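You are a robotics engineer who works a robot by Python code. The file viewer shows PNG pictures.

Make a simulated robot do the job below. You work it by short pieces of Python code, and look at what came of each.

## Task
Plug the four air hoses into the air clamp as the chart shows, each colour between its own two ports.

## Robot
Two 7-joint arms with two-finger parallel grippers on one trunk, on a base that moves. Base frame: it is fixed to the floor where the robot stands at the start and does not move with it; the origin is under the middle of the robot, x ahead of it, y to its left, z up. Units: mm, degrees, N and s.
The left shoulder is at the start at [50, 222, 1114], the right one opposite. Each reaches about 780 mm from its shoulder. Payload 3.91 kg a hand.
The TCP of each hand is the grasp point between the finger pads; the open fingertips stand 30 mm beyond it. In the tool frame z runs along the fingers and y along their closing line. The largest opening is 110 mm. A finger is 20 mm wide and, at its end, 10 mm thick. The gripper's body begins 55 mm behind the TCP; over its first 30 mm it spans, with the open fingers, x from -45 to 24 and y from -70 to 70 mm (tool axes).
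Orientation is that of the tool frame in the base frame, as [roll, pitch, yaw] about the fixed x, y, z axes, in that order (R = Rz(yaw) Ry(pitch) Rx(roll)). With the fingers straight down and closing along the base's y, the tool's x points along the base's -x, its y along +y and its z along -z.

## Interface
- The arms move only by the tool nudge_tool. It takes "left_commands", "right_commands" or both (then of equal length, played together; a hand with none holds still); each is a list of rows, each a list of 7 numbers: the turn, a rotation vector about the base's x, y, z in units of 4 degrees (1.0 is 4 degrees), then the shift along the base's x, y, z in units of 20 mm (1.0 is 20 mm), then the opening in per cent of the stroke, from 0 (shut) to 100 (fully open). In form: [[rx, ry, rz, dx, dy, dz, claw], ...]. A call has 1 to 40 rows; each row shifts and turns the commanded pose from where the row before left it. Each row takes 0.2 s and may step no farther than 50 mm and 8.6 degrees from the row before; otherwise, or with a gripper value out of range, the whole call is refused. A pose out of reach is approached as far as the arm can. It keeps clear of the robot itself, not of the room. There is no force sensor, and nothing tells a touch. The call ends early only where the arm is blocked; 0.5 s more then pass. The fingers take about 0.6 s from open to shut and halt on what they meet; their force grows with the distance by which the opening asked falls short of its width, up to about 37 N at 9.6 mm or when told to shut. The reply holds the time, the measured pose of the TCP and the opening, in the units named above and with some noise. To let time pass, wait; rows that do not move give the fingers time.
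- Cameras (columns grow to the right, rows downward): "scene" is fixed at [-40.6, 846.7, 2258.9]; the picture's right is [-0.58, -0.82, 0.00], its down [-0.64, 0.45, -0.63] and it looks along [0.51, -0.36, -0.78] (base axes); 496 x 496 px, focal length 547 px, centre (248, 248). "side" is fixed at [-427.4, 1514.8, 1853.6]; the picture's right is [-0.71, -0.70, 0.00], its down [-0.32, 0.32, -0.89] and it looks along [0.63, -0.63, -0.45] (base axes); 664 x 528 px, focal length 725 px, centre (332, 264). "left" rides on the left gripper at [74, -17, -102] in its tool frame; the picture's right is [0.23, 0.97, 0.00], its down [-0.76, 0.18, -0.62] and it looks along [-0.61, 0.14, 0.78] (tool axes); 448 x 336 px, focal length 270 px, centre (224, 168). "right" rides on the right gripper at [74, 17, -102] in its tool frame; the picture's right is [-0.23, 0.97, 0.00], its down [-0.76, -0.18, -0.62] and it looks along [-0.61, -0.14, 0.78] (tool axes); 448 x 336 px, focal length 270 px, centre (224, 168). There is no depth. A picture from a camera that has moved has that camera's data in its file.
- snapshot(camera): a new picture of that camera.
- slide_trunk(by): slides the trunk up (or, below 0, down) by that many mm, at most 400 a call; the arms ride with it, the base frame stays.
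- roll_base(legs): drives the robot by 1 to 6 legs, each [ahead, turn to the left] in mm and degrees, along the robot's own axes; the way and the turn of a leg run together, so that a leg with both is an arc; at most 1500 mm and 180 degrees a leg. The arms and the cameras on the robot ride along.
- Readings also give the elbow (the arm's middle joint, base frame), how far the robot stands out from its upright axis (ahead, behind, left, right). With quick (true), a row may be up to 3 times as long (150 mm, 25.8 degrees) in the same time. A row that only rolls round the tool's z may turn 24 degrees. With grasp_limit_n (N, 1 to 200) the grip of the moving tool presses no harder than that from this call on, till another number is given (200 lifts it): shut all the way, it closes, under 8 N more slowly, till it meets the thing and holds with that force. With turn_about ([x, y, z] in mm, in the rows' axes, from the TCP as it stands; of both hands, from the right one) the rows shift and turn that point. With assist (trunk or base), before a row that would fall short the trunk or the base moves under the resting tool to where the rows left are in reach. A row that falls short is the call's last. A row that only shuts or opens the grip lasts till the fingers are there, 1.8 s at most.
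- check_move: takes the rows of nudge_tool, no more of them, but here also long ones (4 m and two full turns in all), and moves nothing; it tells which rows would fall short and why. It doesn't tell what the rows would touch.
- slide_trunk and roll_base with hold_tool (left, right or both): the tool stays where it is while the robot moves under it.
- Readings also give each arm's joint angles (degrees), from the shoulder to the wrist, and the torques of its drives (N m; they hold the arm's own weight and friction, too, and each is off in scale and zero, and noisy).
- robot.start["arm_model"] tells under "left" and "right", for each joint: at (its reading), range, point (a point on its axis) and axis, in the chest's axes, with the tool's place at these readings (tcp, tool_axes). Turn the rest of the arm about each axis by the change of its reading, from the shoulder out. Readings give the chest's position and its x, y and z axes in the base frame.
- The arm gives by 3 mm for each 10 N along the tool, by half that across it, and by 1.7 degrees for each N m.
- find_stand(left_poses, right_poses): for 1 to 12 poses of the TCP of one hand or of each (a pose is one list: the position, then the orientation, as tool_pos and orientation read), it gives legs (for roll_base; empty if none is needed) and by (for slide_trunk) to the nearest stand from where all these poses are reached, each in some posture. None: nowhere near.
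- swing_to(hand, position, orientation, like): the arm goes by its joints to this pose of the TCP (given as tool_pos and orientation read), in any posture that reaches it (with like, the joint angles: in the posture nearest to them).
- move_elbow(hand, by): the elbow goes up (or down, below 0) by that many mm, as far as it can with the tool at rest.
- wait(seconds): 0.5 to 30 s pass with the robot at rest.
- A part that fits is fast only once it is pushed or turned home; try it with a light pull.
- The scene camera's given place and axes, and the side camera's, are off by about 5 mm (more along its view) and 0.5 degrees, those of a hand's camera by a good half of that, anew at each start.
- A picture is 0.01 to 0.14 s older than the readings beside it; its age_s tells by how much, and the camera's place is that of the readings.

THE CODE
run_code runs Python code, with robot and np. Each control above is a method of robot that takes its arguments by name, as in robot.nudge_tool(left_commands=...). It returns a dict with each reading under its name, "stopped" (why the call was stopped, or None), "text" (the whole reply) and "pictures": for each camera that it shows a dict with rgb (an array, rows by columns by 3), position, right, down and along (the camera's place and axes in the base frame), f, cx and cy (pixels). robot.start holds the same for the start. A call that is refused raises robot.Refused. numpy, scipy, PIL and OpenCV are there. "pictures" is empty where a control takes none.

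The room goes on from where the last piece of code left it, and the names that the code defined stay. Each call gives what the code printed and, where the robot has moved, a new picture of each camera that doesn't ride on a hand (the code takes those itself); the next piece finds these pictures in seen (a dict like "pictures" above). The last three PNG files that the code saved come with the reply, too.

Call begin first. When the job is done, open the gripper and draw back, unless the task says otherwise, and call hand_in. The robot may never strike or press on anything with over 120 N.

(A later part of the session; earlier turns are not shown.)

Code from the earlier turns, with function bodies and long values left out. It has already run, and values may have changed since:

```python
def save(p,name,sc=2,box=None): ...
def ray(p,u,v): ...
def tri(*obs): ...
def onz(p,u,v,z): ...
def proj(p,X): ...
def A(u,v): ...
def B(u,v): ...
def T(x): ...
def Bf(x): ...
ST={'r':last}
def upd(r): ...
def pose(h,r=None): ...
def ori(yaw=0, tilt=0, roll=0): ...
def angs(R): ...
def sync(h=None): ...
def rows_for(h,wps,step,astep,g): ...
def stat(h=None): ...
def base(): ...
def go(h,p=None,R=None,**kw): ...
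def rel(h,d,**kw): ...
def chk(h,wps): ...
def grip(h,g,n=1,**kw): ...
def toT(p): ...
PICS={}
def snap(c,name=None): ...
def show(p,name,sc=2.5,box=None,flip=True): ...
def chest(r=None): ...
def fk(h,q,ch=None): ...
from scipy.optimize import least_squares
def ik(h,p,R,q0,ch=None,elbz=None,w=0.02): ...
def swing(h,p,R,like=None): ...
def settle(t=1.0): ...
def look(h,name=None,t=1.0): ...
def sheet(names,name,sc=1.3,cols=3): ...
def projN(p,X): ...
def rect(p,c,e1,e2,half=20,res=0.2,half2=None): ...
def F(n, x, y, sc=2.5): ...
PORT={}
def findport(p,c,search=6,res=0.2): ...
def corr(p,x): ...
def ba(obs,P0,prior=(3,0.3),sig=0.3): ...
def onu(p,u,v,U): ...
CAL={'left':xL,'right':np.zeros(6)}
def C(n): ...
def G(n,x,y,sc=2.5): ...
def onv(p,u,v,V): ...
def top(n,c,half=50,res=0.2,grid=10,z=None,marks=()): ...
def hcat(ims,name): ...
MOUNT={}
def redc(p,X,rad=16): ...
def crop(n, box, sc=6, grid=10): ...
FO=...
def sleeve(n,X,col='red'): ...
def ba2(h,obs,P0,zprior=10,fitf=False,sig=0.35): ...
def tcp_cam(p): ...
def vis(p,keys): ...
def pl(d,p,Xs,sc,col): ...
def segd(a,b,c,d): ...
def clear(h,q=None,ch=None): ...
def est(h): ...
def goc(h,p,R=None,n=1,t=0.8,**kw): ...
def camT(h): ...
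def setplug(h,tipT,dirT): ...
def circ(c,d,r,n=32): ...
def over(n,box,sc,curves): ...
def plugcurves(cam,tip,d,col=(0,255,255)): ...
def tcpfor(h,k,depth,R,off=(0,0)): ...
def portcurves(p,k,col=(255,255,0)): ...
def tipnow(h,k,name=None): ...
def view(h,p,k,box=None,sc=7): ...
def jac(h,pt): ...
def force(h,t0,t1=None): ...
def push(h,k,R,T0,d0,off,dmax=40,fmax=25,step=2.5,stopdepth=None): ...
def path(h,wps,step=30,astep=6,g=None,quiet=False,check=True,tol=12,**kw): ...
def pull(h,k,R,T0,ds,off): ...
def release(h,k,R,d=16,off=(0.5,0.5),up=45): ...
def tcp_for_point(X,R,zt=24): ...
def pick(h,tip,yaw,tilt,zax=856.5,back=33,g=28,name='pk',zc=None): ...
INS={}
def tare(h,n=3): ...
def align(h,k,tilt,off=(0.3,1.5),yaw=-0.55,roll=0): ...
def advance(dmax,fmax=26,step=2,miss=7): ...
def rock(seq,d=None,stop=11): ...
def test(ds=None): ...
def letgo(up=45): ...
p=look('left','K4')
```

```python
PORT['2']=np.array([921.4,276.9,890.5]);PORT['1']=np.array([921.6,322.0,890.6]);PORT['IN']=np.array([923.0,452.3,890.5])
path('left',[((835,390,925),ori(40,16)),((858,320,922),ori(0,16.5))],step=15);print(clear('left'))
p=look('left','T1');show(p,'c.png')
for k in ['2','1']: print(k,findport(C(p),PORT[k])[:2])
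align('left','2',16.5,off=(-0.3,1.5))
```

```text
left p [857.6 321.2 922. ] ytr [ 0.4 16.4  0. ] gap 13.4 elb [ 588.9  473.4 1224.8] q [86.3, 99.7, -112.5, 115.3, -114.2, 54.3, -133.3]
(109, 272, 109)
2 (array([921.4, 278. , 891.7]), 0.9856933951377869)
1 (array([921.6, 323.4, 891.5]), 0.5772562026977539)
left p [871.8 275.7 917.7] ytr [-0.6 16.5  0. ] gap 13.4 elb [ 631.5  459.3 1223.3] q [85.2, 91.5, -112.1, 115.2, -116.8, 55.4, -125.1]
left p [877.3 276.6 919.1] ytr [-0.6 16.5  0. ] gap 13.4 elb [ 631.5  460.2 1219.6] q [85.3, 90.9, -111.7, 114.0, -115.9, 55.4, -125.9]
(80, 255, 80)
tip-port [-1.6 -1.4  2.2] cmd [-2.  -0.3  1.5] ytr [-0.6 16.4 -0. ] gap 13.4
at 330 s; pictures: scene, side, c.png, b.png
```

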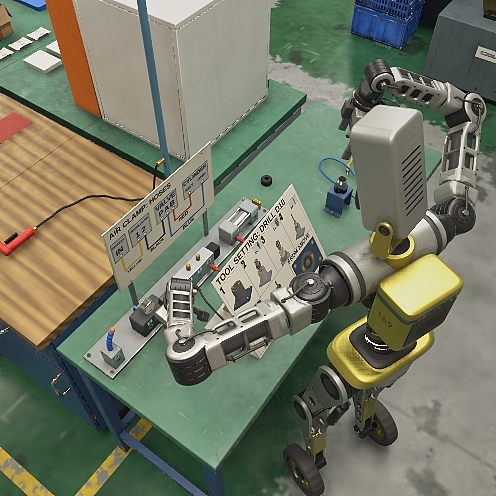

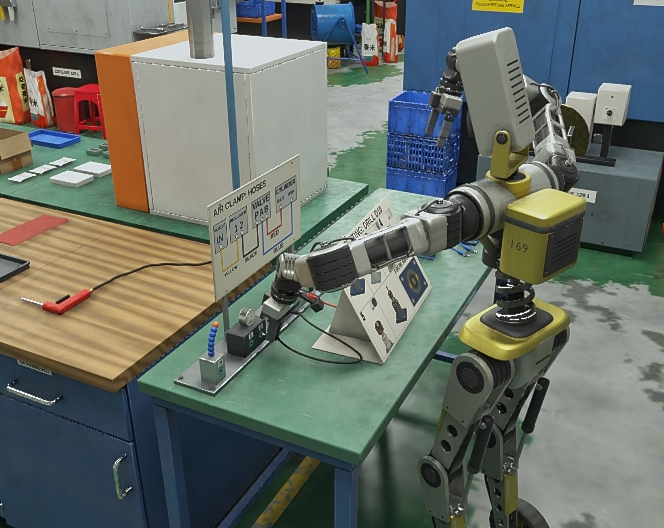

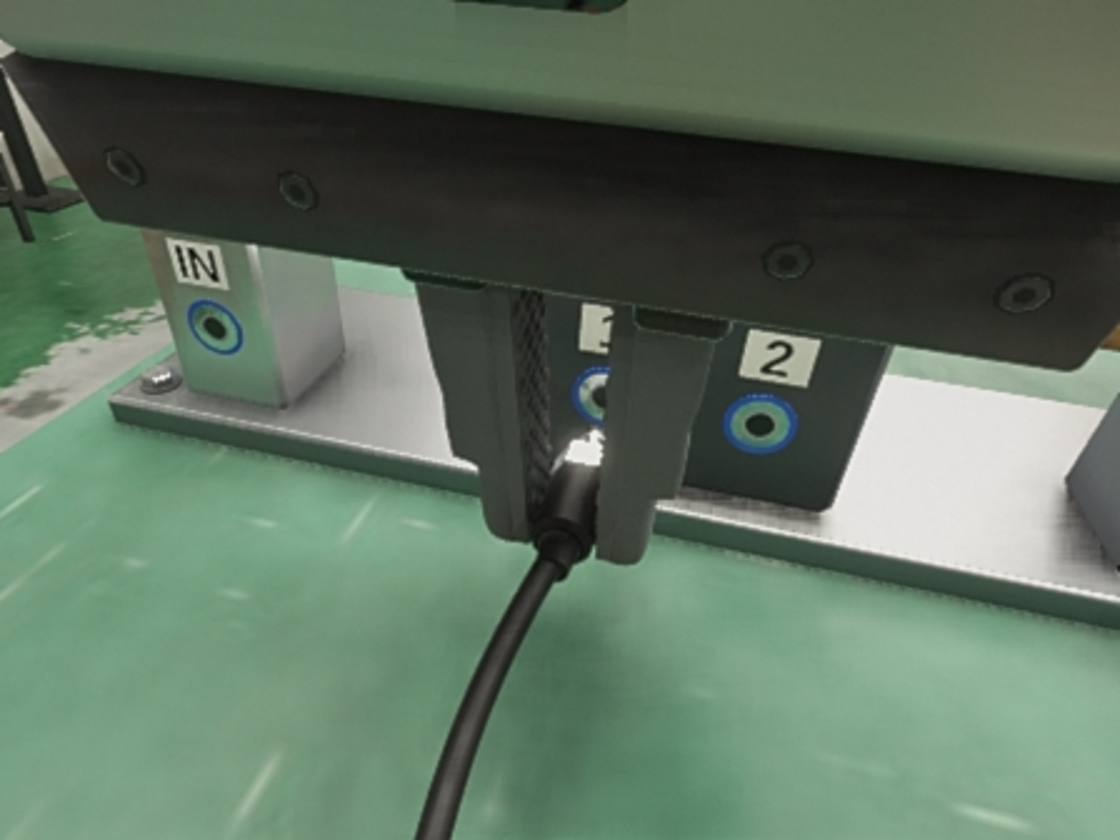

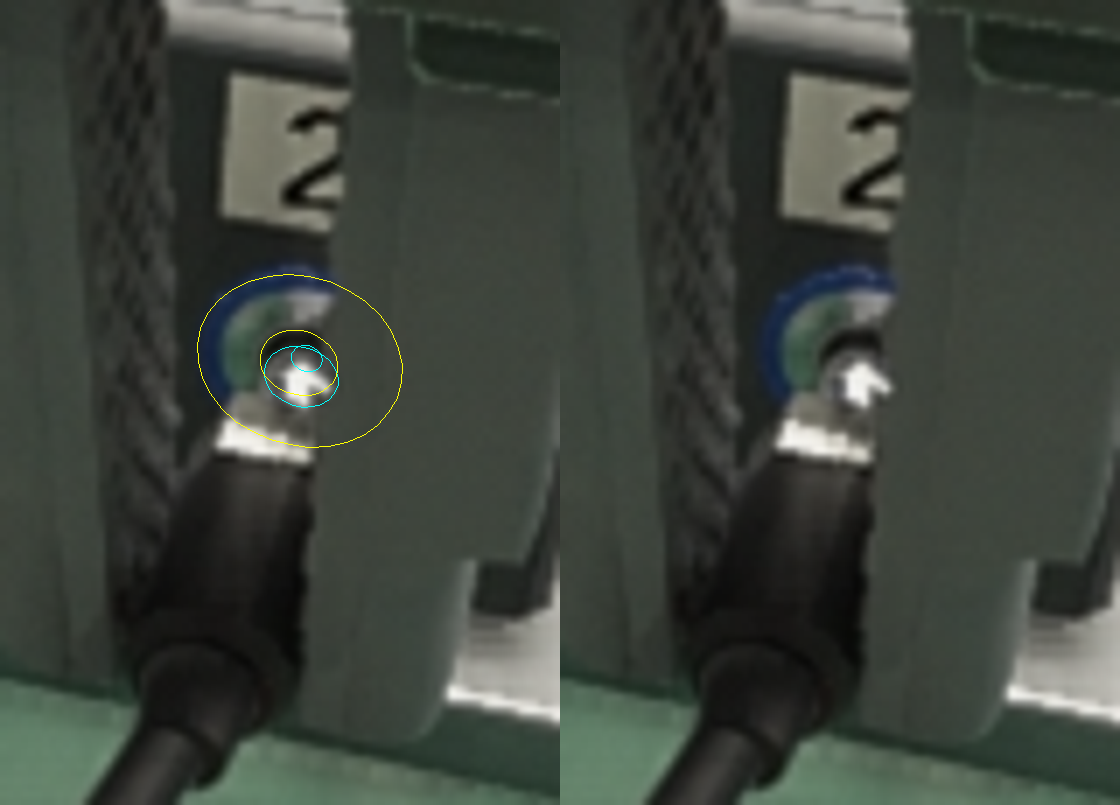

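```python
INS['off']=np.array([0.7,1.2])
advance(34,fmax=22)
```

```text
cmd 0.0 [0.7 1.2] tip [1.8 0.3 1. ] F [0. 0. 0.] ytr [-0.6 16.3  0. ]
cmd 2.0 [0.7 1.2] tip [3.2 0.5 2.1] F [ 0.8 -1.7 -0.8] ytr [-0.4 16.4  0.1]
cmd 4.0 [1.2 1.4] tip [4.2 0.4 1.7] F [ 2.7 -0.3 -0.9] ytr [-0.6 16.3 -0. ]
cmd 6.0 [1.3 1.6] tip [4.8 0.6 1.7] F [ 4.1 -0.2 -0.8] ytr [-0.6 16.  -0. ]
cmd 8.0 [1.4 1.8] tip [ 6.6 -0.3  0.6] F [ 4.1 -0.1 -1.4] ytr [-0.6 16.1 -0.1]
cmd 10.0 [1.4 2.1] tip [7.4 0.2 0.6] F [4.9 0.6 0.9] ytr [-0.7 15.8 -0.1]
cmd 12.0 [1.2 1.8] tip [8.7 0.2 1.8] F [7.8 0.4 0.6] ytr [-0.7 16.   0.2]
cmd 14.0 [1.1 1.7] tip [9.2 0.1 1.7] F [10.9  0.2 -1.9] ytr [-0.7 16.   0.1]
cmd 16.0 [1.  2.1] tip [9.3 0.  1.9] F [13.  -0.1 -1.9] ytr [-0.6 16.3 -0. ]
cmd 18.0 [1.1 2.6] tip [9.6 0.  1.8] F [15.4  0.2 -1.4] ytr [-0.7 16.   0. ]
cmd 20.0 [1.  2.9] tip [14.2 -0.1  1.1] F [12.3 -0.8 -0.6] ytr [-0.6 16.3  0.1]
cmd 22.0 [1.2 3. ] tip [13.7  0.2  1.4] F [16.  -0.1 -1.4] ytr [-0.6 16.   0.1]
cmd 24.0 [1.3 3.3] tip [14.2  0.2  0.9] F [19.7  0.5 -2.3] ytr [-0.6 15.8  0. ]
cmd 26.0 [1.1 3.8] tip [14.  -0.   1.5] F [20.3  0.4 -2.5] ytr [-0.5 16.   0.1]
cmd 28.0 [1.  4.4] tip [13.7  0.1  0.8] F [23.2  1.5 -1.3] ytr [-0.6 15.6  0.1]
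at 345 s; pictures: scene, side, a.png
```

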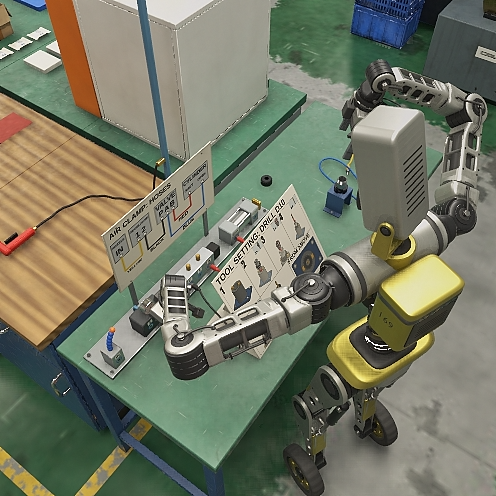

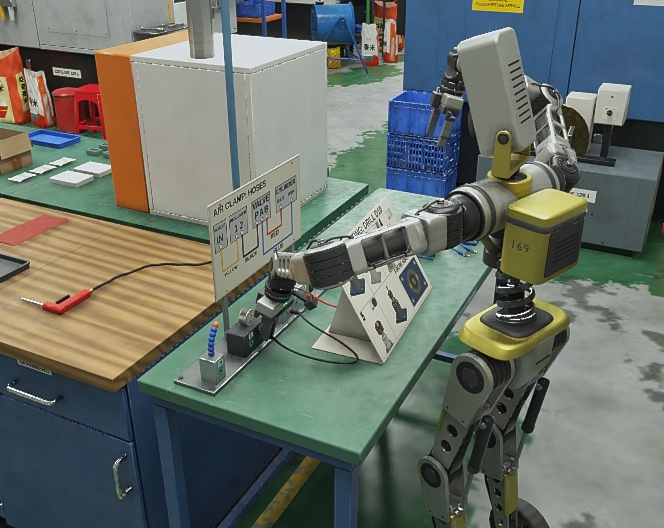

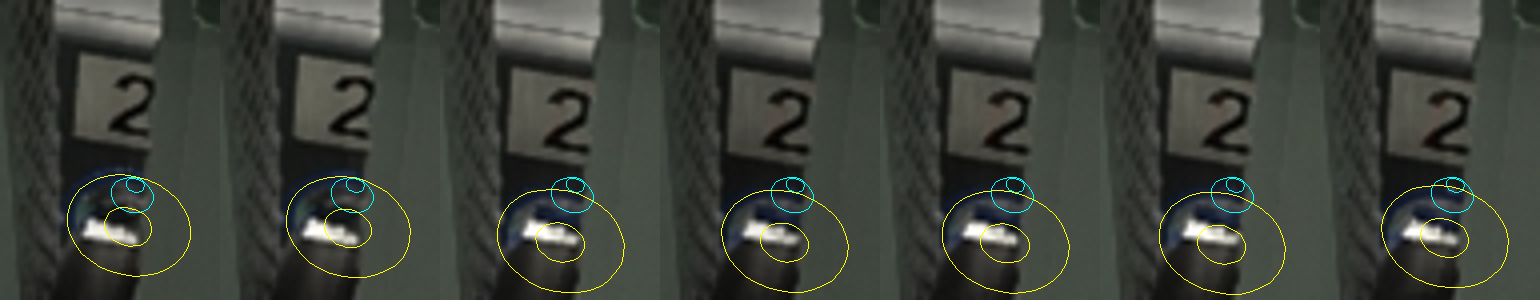

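```python
test()
```

```text
cmd 17.7 tip [13.8  0.4  0.7] F [ 8.1  0.6 -1.1] ytr [-0.5 16.  -0.1]
cmd 12.7 tip [14.2  0.4  0.4] F [-1.6 -1.3 -0.2] ytr [-0.4 16.5  0. ]
cmd 9.7 tip [14.2  1.   1.9] F [-8.5 -2.   1.6] ytr [-0.5 17.1  0. ]
at 348 s; pictures: scene, side, a.png
```

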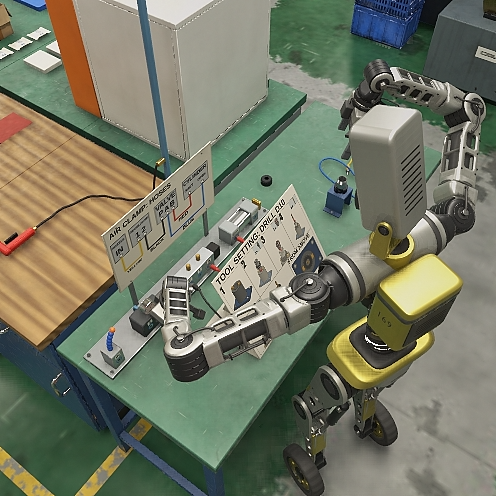

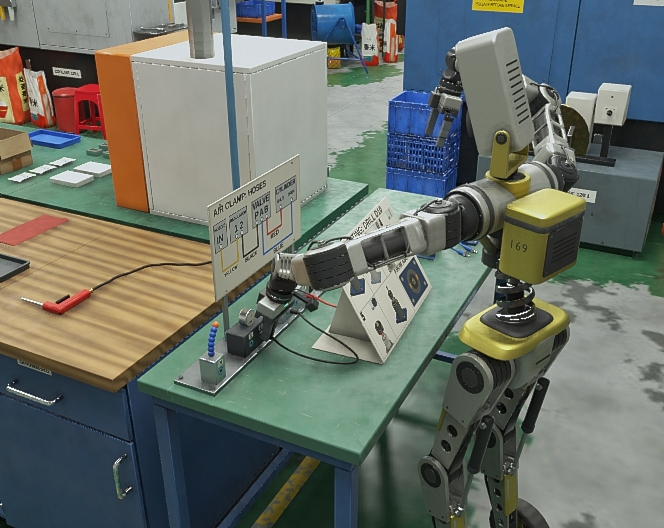

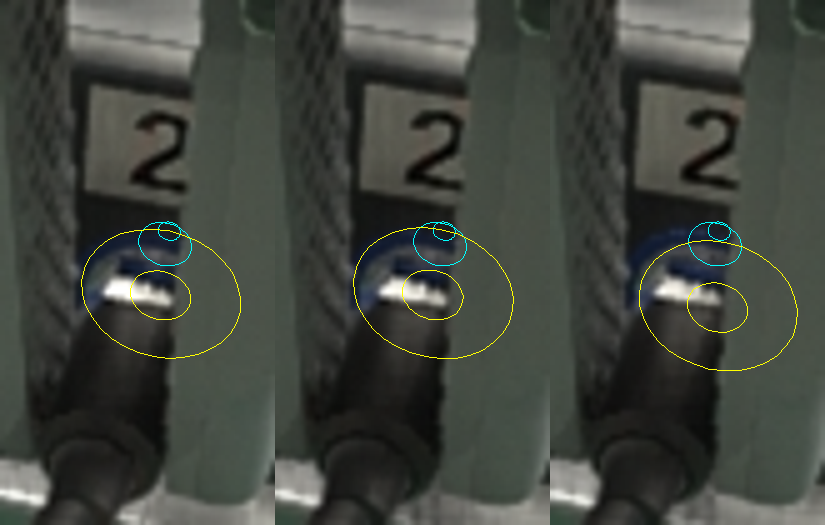

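```python
letgo()
path('left',[((870,330,1000),ori(0,10))],g=100,step=20)
show(look('left','T2'),'a.png')
path('left',[((840,360,1150),ori(0,10))],step=25)
go('right',(700,-330,1280),ori(10,10))
r=upd(robot.roll_base(legs=[[0,43]]));settle(1.5);base();sync();stat()
```

```text
gap 30.3
left p [893.1 278.1 963.9] ytr [-0.5 16.5 -0.1] gap 30.3 elb [ 626.7  458.9 1226.1] q [87.6, 92.4, -104.6, 114.0, -109.7, 63.0, -131.4]
left p [ 870.6  331.5 1000.5] ytr [-0.3  9.9 -0.1] gap 110.2 elb [ 587.   471.5 1223.3] q [90.7, 100.6, -98.0, 112.0, -98.4, 75.0, -145.7]
left p [ 839.6  360.6 1149.6] ytr [-0.3  9.9  0. ] gap 110.2 elb [ 562.1  478.2 1227.2] q [97.7, 104.8, -74.8, 112.0, -88.1, 103.0, -151.5]
right p [ 699.3 -328.4 1280.8] ytr [10.  10.  -0.1] gap 109.7 elb [ 445.  -477.6 1350.2] q [122.4, 44.9, -86.8, 97.7, -66.8, 102.8, -154.6]
base [376.5   2.4] 20.4 chest [ 379.3   -2.  1230.5] [-472.0, 10.0] [466.0, 293.0, 577.0, 481.0] t 361.3
left p [ 475.5  575.4 1149.7] ytr [42.1 10.  -0.1] gap 110.2 elb [ 194.1  479.2 1229.3] q [98.1, 104.7, -75.0, 111.9, -88.2, 103.1, -151.5]
right p [ 836.5  -27.7 1279.4] ytr [52.5 10.   0. ] gap 109.7 elb [ 748.3 -307.5 1352.2] q [122.3, 44.8, -86.7, 97.7, -66.9, 102.8, -154.5]
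at 361 s; pictures: scene, side, a.png
```

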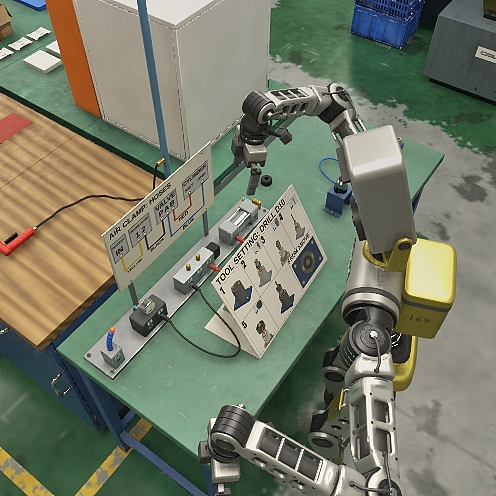

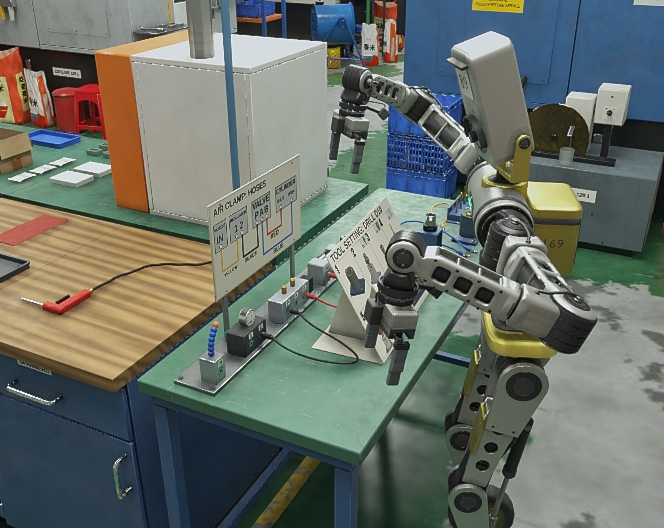

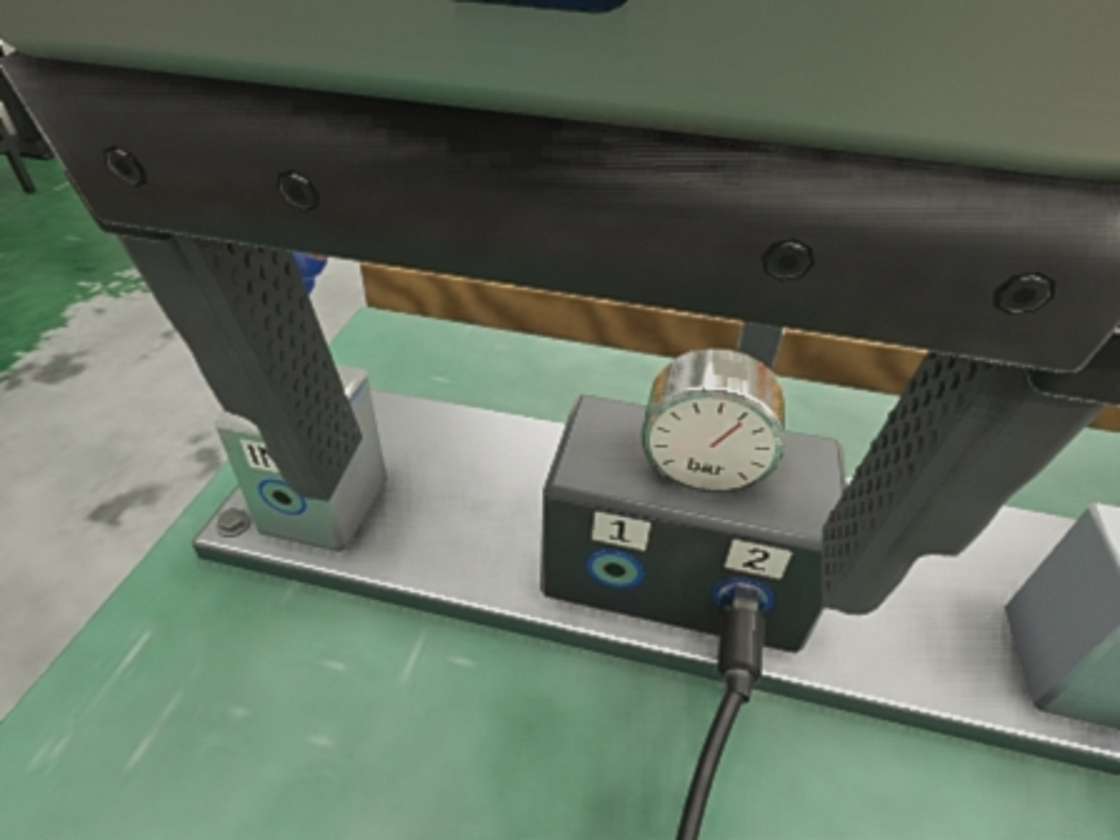

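```python
path('right',[((880,0,1130),ori(10,0))],step=25);look('right','Q1');print(clear('right'))
path('right',[((880,-150,1120),ori(-10,0))],step=25);look('right','Q2');print(clear('right'))
path('right',[((880,-300,1120),ori(0,0)),((870,-300,980),ori(15,5))],step=25);look('right','Q3');print(clear('right'))
path('right',[((880,-200,960),ori(0,-3))],step=15);look('right','Q4');print(clear('right'))
sheet(['Q1','Q2','Q3','Q4'],'a.png',1.6,2)
```

```text
right p [ 878.8   -0.6 1131.2] ytr [10.2 -0.1  0. ] gap 109.7 elb [ 782.6 -273.2 1306.5] q [109.0, 38.6, -99.5, 93.3, -75.0, 91.9, -116.1]
(196, 196, 95)
right p [ 878.4 -152.3 1118.4] ytr [-9.9  0.2 -0.1] gap 109.7 elb [ 720.6 -391.1 1280.7] q [113.0, 65.1, -102.9, 105.9, -78.8, 95.1, -109.5]
(188, 237, 88)
right p [ 871.3 -299.6  977.8] ytr [15.5  5.1 -0.4] gap 109.7 elb [ 625.7 -467.  1232.8] q [95.2, 90.4, -108.6, 108.6, -96.8, 72.8, -155.6]
(128, 285, 117)
right p [ 879.7 -199.5  958.9] ytr [-0.2 -3.   0.1] gap 109.7 elb [ 710.1 -411.9 1231.1] q [90.6, 70.7, -107.4, 103.2, -91.2, 75.2, -127.2]
(87, 233, 96)
at 374 s; pictures: scene, side, a.png
```

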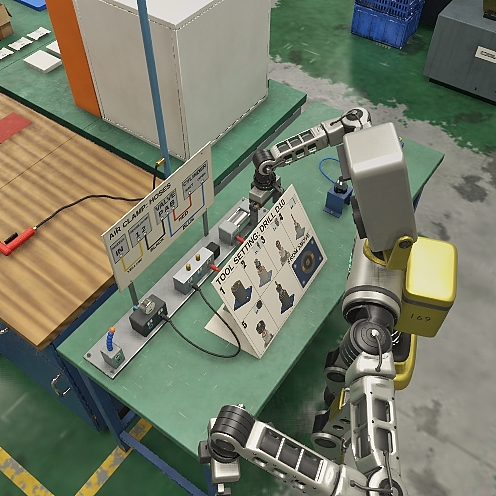

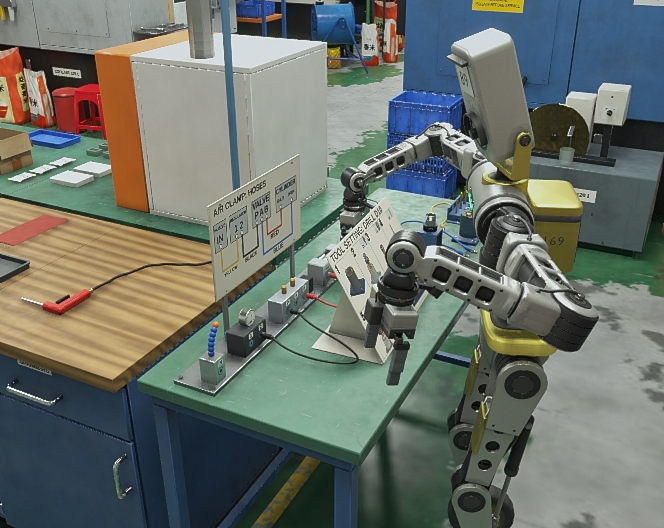

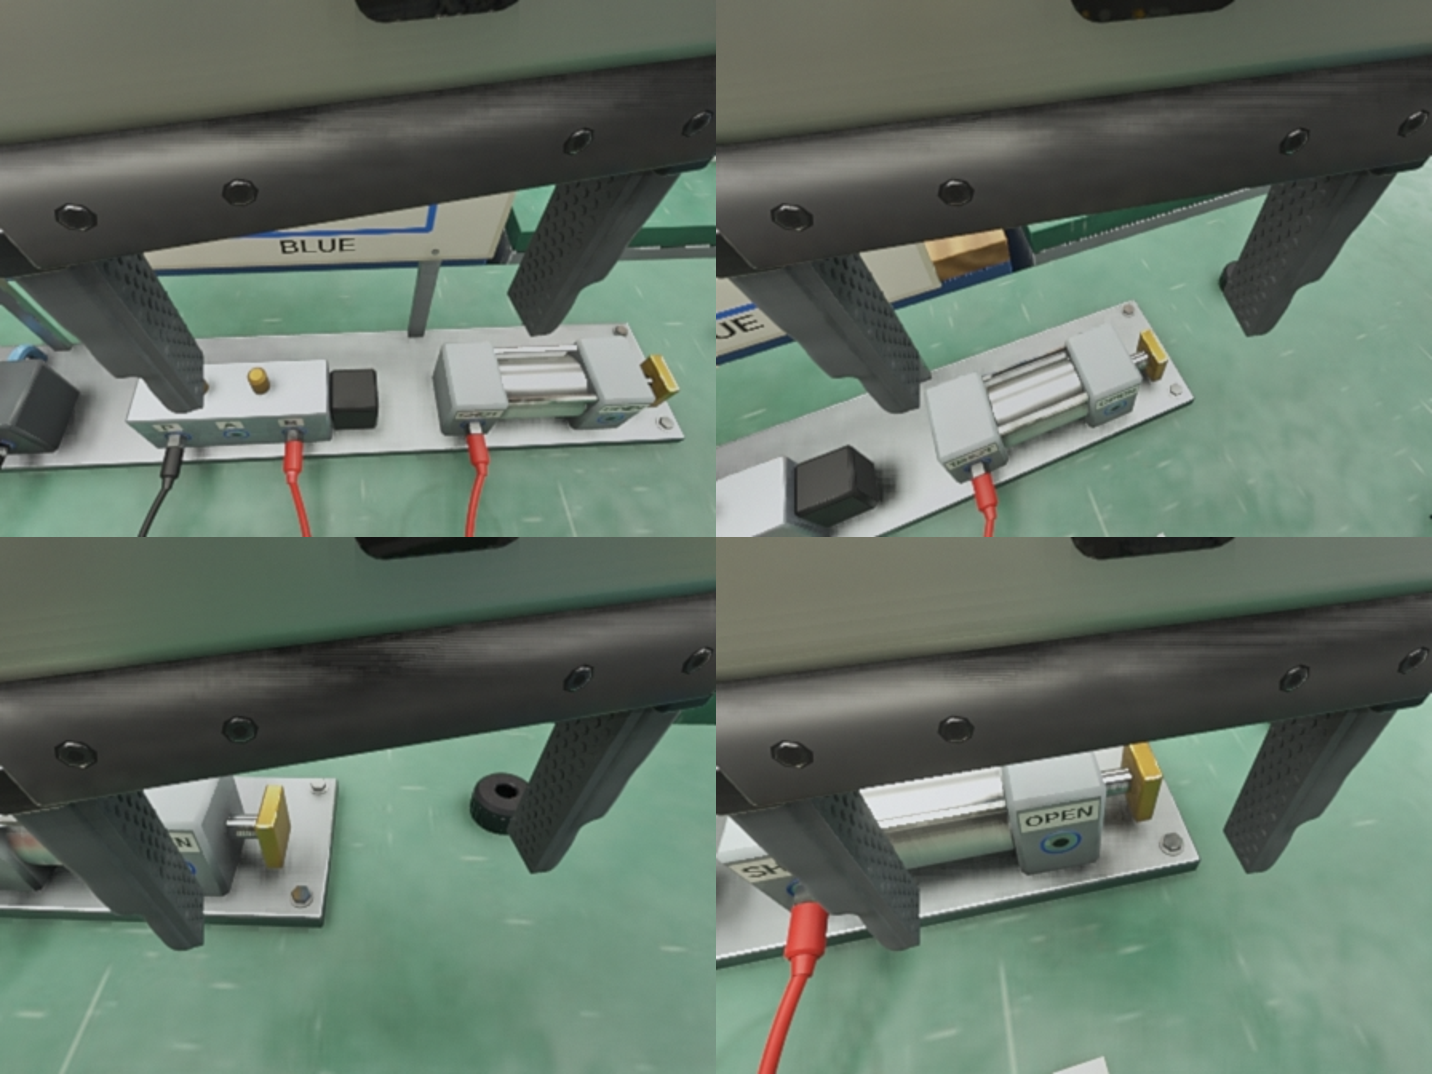

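```python
r=upd(robot.move_elbow(hand='right',by=50));print(clear('right'))
path('right',[((885,-220,935),ori(5,0))],step=15);look('right','Q5');print(clear('right'))
path('right',[((885,-170,975),ori(-15,-3))],step=15);look('right','Q6');print(clear('right'))
path('right',[((885,-40,975),ori(0,-5))],step=15);print(clear('right'))
r=upd(robot.move_elbow(hand='right',by=50));print(clear('right'))
path('right',[((885,85,965),ori(0,-5))],step=15);look('right','Q7');print(clear('right'))
path('right',[((885,-300,975),ori(0,-3)),((860,-340,975),ori(0,-3))],step=20);look('right','Q8')
for g in [55,27]:
    grip('right',g); look('right','GR%d'%g,0.5); print(ST['r']['right_finger_gap'])
hcat([crop('Q8',(90,195,150,265),7),crop('Q8',(300,160,360,230),7)],'a.png');hcat([crop('GR55',(150,165,300,250),5),crop('GR27',(150,165,300,250),5)],'b.png')
sheet(['Q5','Q6','Q7'],'c.png',1.1,3)
```

```text
(96, 241, 97)
right p [ 884.5 -220.   933.6] ytr [ 5.2 -0.1 -0.1] gap 109.7 elb [ 710.7 -404.  1263.5] q [111.6, 67.7, -138.6, 102.8, -87.8, 60.7, -133.7]
(84, 241, 93)
right p [ 884.2 -169.6  976.1] ytr [-15.3  -3.    0. ] gap 109.7 elb [ 726.  -387.4 1262. ] q [104.0, 64.5, -121.3, 102.8, -85.1, 71.6, -109.1]
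(98, 229, 98)
right p [885.2 -39.4 975.7] ytr [ 0.2 -5.1  0.2] gap 109.7 elb [ 787.1 -287.2 1257.2] q [97.8, 42.2, -114.7, 93.2, -79.9, 72.1, -112.5]
(109, 164, 109)
(120, 198, 109)
right p [885.2  86.  964.5] ytr [-0.  -5.1  0.2] gap 109.7 elb [ 798.9 -154.5 1270.1] q [98.5, 17.1, -121.3, 74.1, -67.6, 66.8, -111.0]
(116, 155, 117)
right p [ 859.7 -339.2  975.7] ytr [ 0.3 -3.2 -0.1] gap 109.7 elb [ 621.1 -467.2 1231.7] q [104.4, 91.0, -117.4, 101.5, -91.3, 80.1, -149.3]
gap 60.5
60.5
gap 29.6
29.6
at 394 s; pictures: scene, side, a.png, b.png, c.png
```

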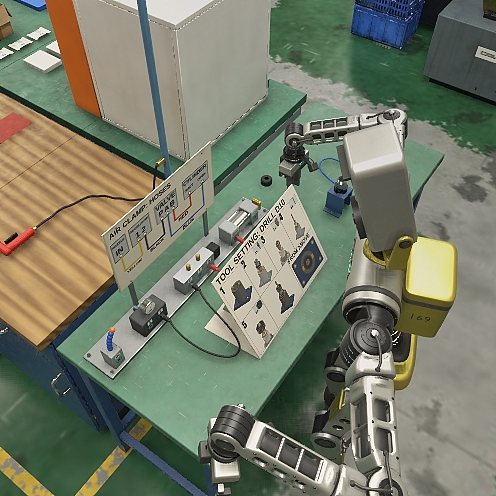

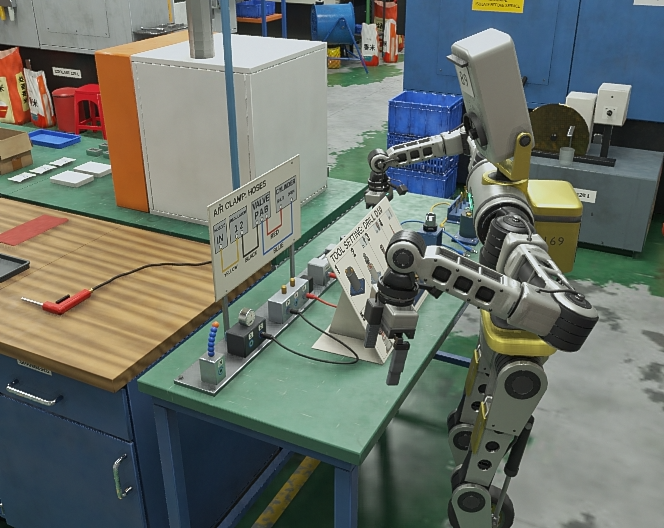

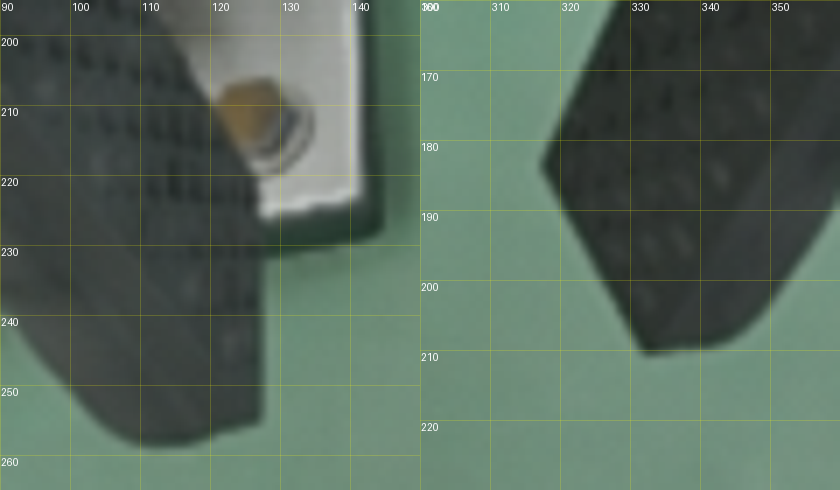

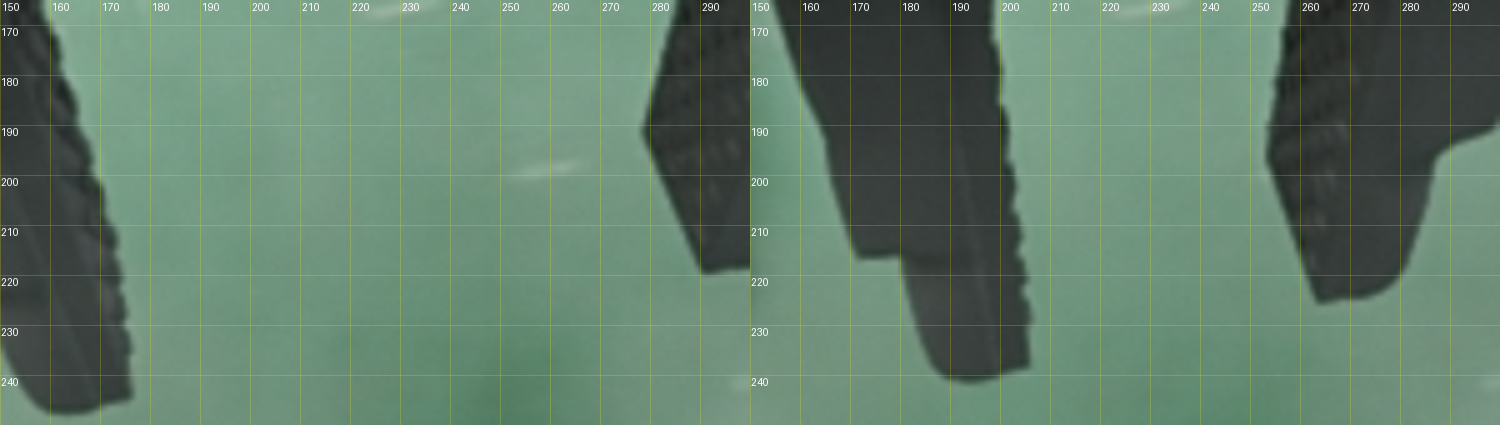

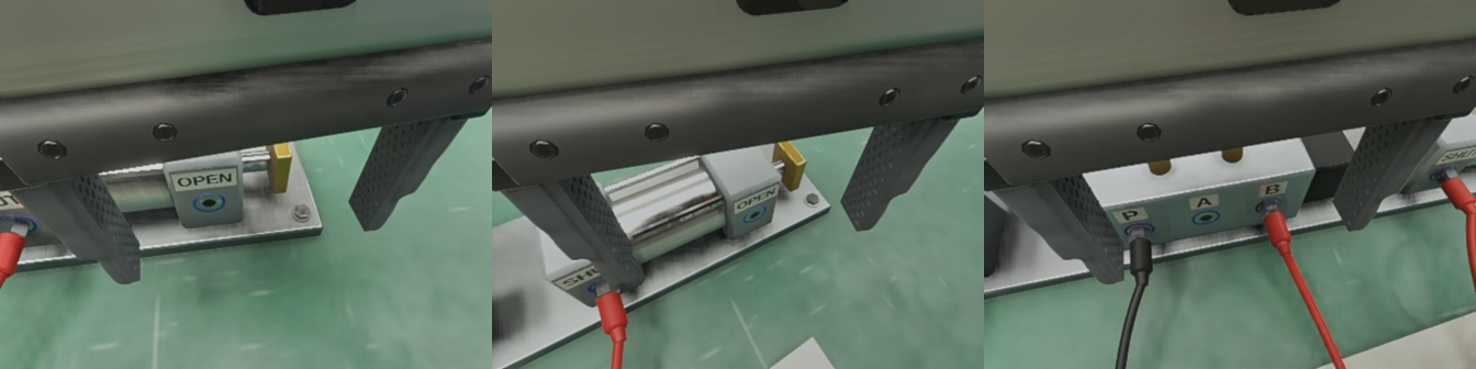

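```python
qs=['Q%d'%i for i in range(1,9)]
m={k:Rot_ for k,Rot_ in [(k,np.mean([PICS[n]['tool'][1].T@PICS[n][k] for n in qs],0)) for k in ['right','down','along']]}
m['position']=np.mean([PICS[n]['tool'][1].T@(PICS[n]['position']-PICS[n]['tool'][0]) for n in qs],0);print(m)
ml=MOUNT['left']
MOUNT['right']=dict(position=np.array([73.7,16.9,-102.3]),right=ml['right']*[-1,1,-1],down=ml['down']*[1,-1,1],along=ml['along']*[1,-1,1],f=ml['f'],cx=224,cy=168,cam='right')
print([np.round(MOUNT['right'][k]-m[k],4).tolist() for k in ['right','down','along']])
FO['right']=[(109.7,1,1,127.6,255.3),(109.7,-1,1,331.9,210.9),(109.7,-1,-1,316.9,183.4),(60.5,1,1,176.6,244.6),(60.5,-1,1,290.6,220),(60.5,-1,-1,278.2,191),(29.6,1,1,206,238.4),(29.6,-1,1,263.3,225.8),(29.6,-1,-1,253,196.5)]
PORT['OPEN']=np.array([916.8,-197.7,890.5]);print('left cam',findport(C('S5'),PORT['OPEN']))
OR=[]
for n in qs:
    for k in ['A','OPEN']:
        uv=projN(PICS[n],PORT[k])
        if not(15<uv[0]<433 and 12<uv[1]<320): continue
        X,sc,uv=findport(PICS[n],PORT[k],search=10);print(n,k,X,round(sc,2))
        if sc>0.85: OR.append((n,k,uv))
def f(x):
    e=list(x[:3]/4)+list(x[3:6]/0.4)+list(x[6:9]/0.8)
    m=corr(MOUNT['right'],x)
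    for g,sy,sx,a,b in FO['right']: e+=list((projN(m,np.array([sx*9.76,sy*(g/2+.82),29.92]))-[448-a,336-b])/0.5)
    for n,k,uv in OR: e+=list((projN(corr(PICS[n],x),PORT[k]+(x[6:9] if k=='OPEN' else 0))-uv)/1.0)
    return np.array(e)
o=least_squares(f,np.zeros(9));print(np.round(o.x,2).tolist(),o.cost);print(o.fun[9:])
CAL['right']=o.x[:6]
for n,k,uv in OR: print(n,k,findport(C(n),PORT[k])[0]-PORT[k])
```

```text
{'right': array([-0.2,  1. , -0. ]), 'down': array([-0.8, -0.2, -0.6]), 'along': array([-0.6, -0.1,  0.8]), 'position': array([  75.2,   17.6, -102.3])}
[[0.0007, 0.0002, 0.0002], [0.0021, 0.0012, -0.0028], [-0.0029, -0.0004, -0.0023]]
left cam (array([ 916.8, -197.4,  891.6]), 0.9678555727005005, array([ 53.9, 100.8]))
Q1 A [919.8  97.7 894.3] 0.81
Q1 OPEN [ 916.8 -205.7  896.4] 0.67
Q2 OPEN [ 916.8 -198.7  891.5] 0.66
Q3 OPEN [ 916.8 -201.4  885.6] 0.58
Q4 OPEN [ 916.8 -202.6  880.1] 0.96
Q5 OPEN [ 916.8 -200.5  884.1] 0.96
Q6 OPEN [ 916.8 -196.8  900.9] 0.62
Q7 A [919.8  93.1 879.3] 0.9
Q8 OPEN [ 916.8 -195.4  881.7] 0.96
[3.24, 1.54, 1.52, -0.46, 0.26, 0.04, -0.68, 0.19, 0.13] 5.302362367090076
[ 0.1 -0.2 -0.3 -0.3  0.3  0.  -0.1 -0.3  0.1 -0.1  0.3 -0.2 -0.5  0.1 -0.4 -0.2  0.2  0.7  1.2  0.7 -0.5 -0.3  1.3  1.  -0.7  0.2]
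Q4 OPEN [ 0.  -0.8 -2.3]
Q5 OPEN [ 0.   0.5 -0.4]
Q7 A [ 0.  -0.9 -2.6]
Q8 OPEN [ 0.   1.4 -1.1]
at 394 s; pictures: none, as the robot has not moved
```

```python
path('right',[((840,-400,1130),ori(-30,0)),((760,-480,1150),ori(-60,0))],g=100,step=25);show(look('right','Y1'),'a.png')
path('right',[((760,-480,1150),ori(-140,0))],step=25);show(look('right','Y2'),'b.png')
```

```text
right p [ 760.1 -479.7 1151.7] ytr [-59.7  -0.    0.1] gap 110.0 elb [ 498.8 -490.  1218.8] q [101.6, 115.4, -75.8, 102.3, -89.6, 115.1, -113.4]
right p [ 761.4 -478.2 1150.8] ytr [-139.9   -0.1   -0.1] gap 110.0 elb [ 475.7 -486.  1294.3] q [70.7, 121.1, -61.8, 102.4, -77.6, 99.0, -35.0]
at 402 s; pictures: scene, side, a.png, b.png
```

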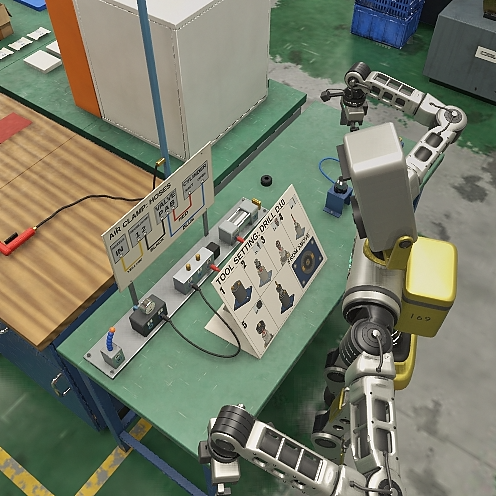

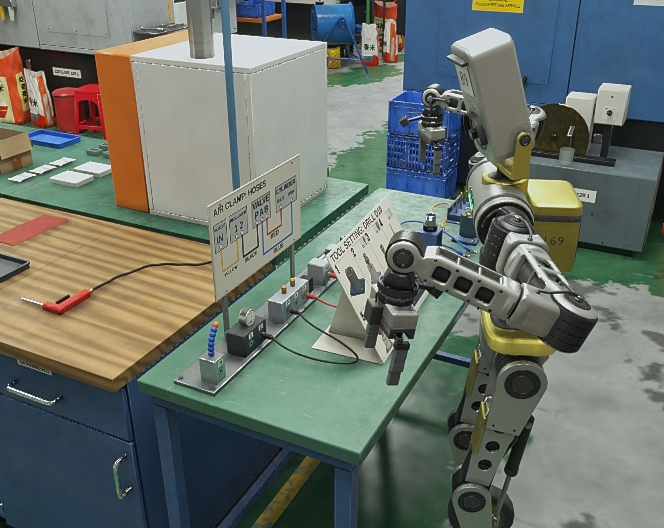

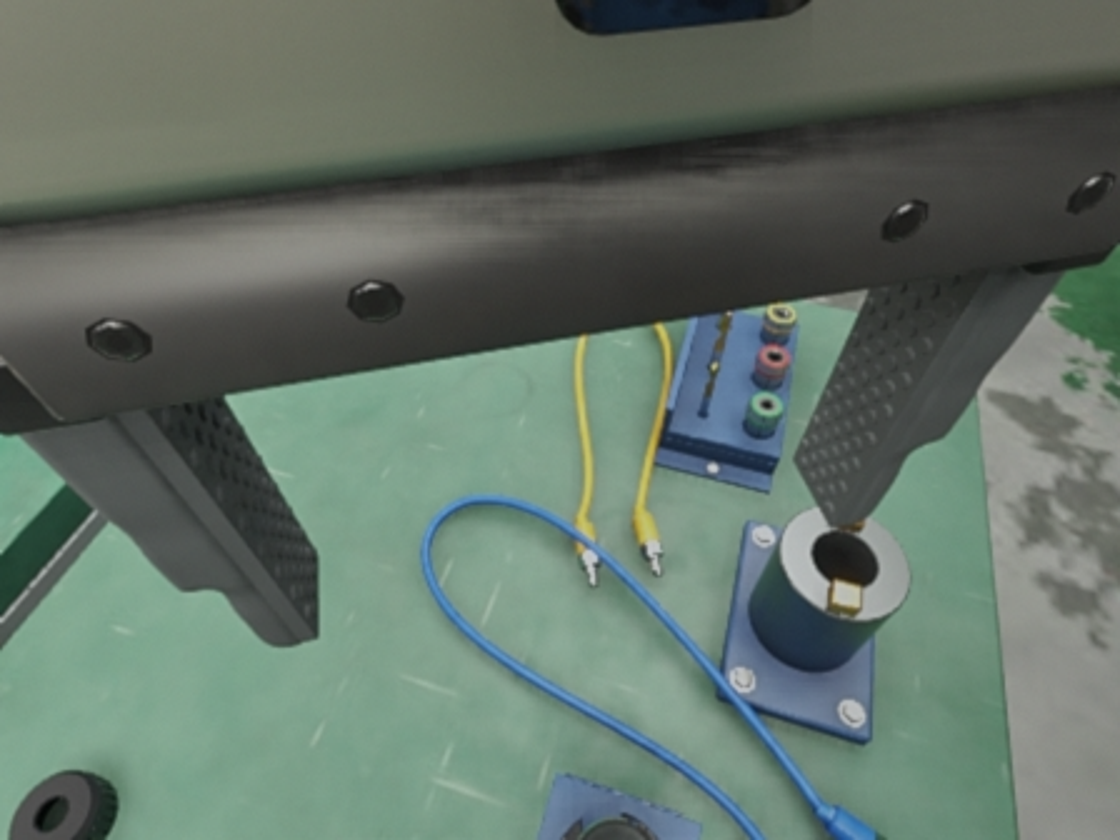

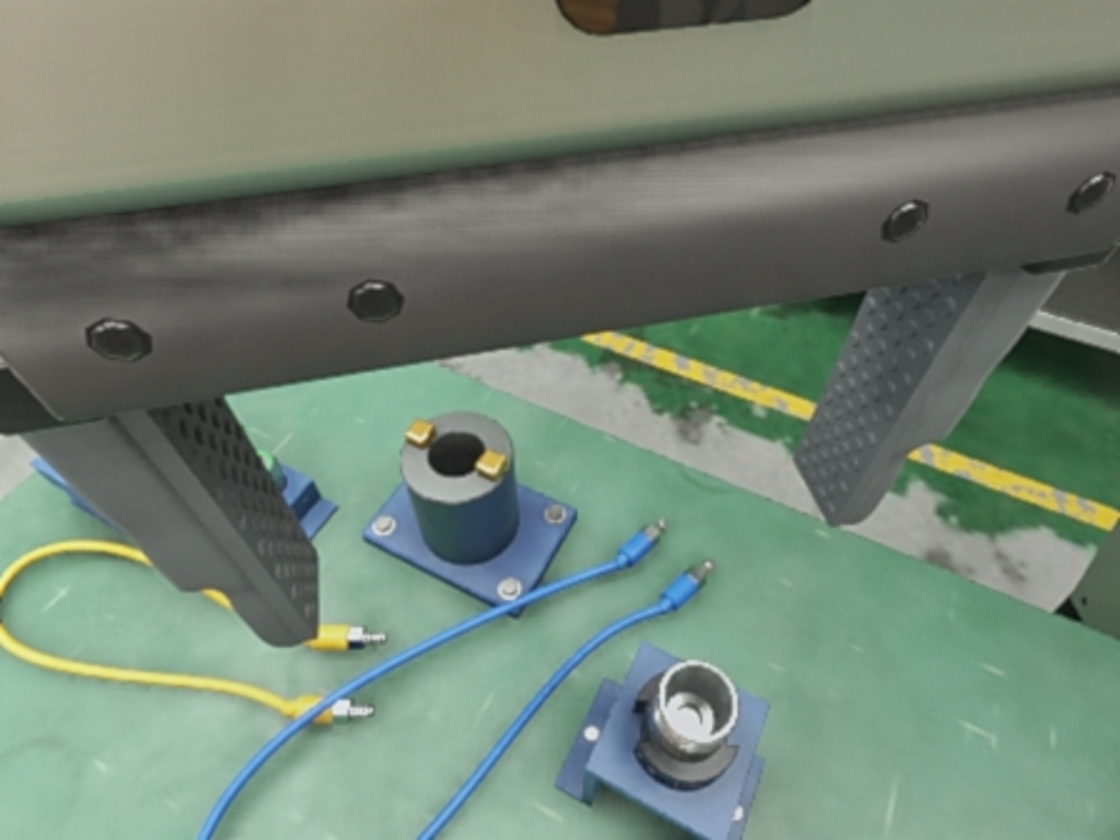

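```python
path('right',[((680,-490,1090),ori(-165,0))],step=25);show(look('right','Y3'),'a.png')
print('pot',tri(G('Y1',845,563),G('Y2',457,455)))
print('yel',tri(G('Y1',593,584),G('Y2',374,710)),tri(G('Y1',658,574),G('Y2',386,638)))
top('Y3',(630,-490,856.5),70,0.2).save('b.png')
```

```text
right p [ 680.1 -485.8 1088.4] ytr [-164.7   -0.3    0.1] gap 110.0 elb [ 389.7 -463.8 1295. ] q [75.0, 138.0, -78.6, 115.9, -79.4, 85.9, -16.3]
pot (array([ 646.5, -608.1,  931.3]), [0.2, 0.2])
yel (array([ 775.8, -590.2,  860.2]), [0.7, 0.7]) (array([ 738.5, -610.5,  856.7]), [0.9, 0.9])
at 405 s; pictures: scene, side, a.png, b.png
```

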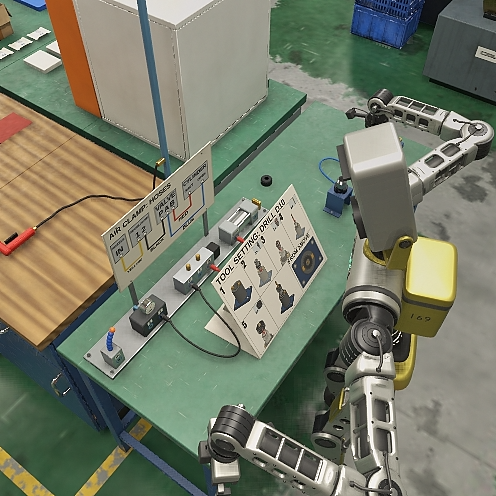

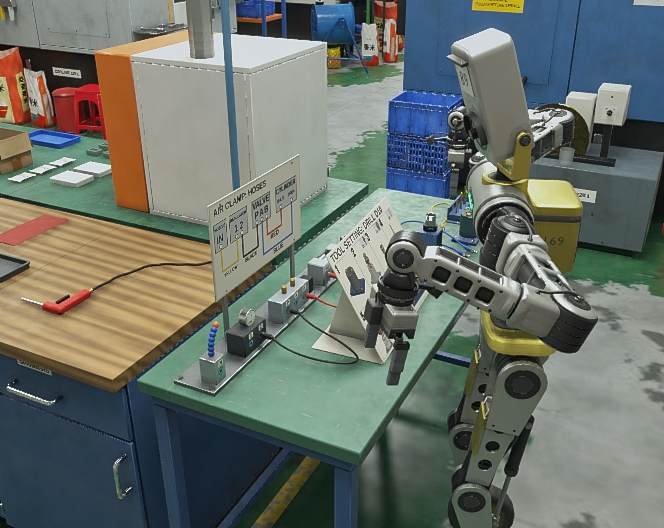

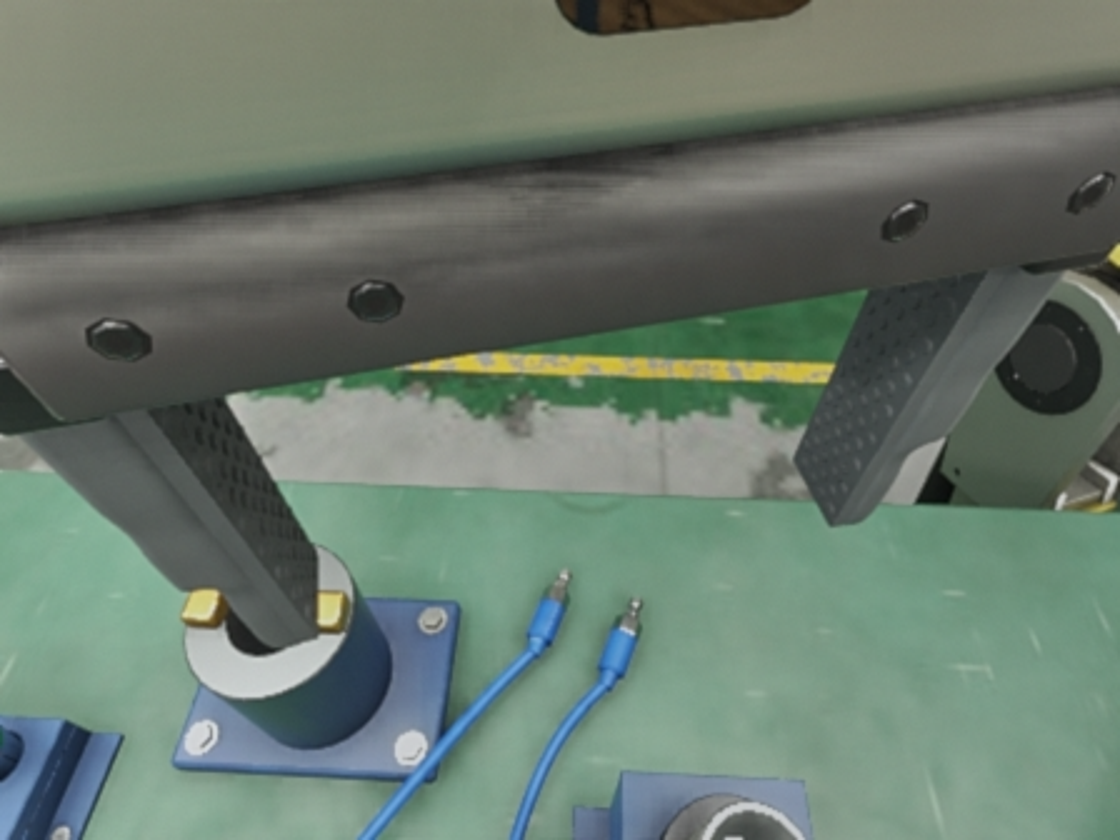

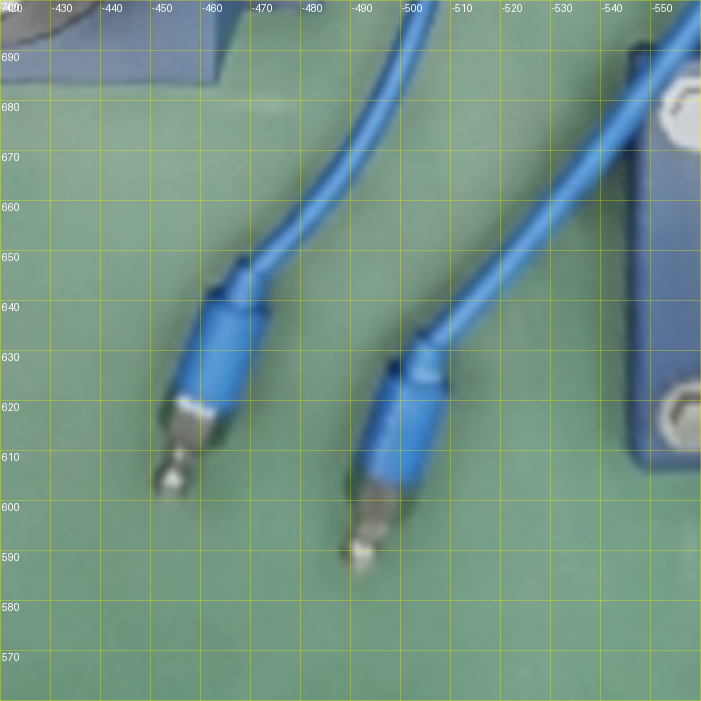

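```python
RB=ori(-198.6,-7)
chk('right',[((615,-501,1000),ori(-185,-3)),((615,-501,882),RB)])
print('holder',tri(G('Y2',698,700),G('Y3',752,850)))
```

```text
every row is in reach
holder (array([ 724.5, -434.6,  964.2]), [0.8, 0.8])
at 405 s; pictures: scene, side
```

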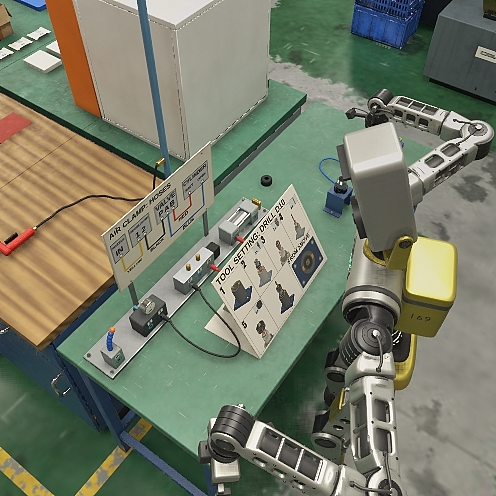

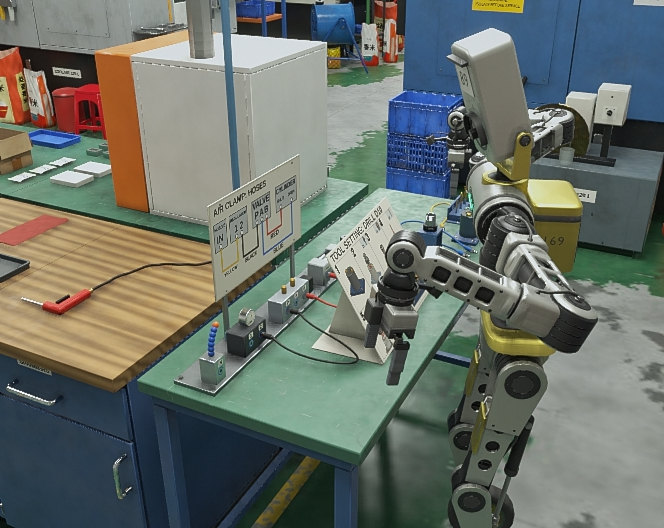

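```python
path('right',[((615,-501,1000),ori(-190,-3))],g=28,step=20,quiet=True)
goc('right',(613,-500.5,920),RB,step=15)
p=snap('right','Y4');show(p,'a.png');top('Y4',(612,-495,856.5),45,0.15).save('b.png')
```

```text
right p [ 613.5 -499.3  919.9] ytr [161.5  -6.8  -0.1] gap 31.0 elb [ 421.  -459.4 1335.9] q [56.5, 135.3, -114.4, 117.6, -91.3, 30.2, 17.6]
at 410 s; pictures: scene, side, a.png, b.png
```

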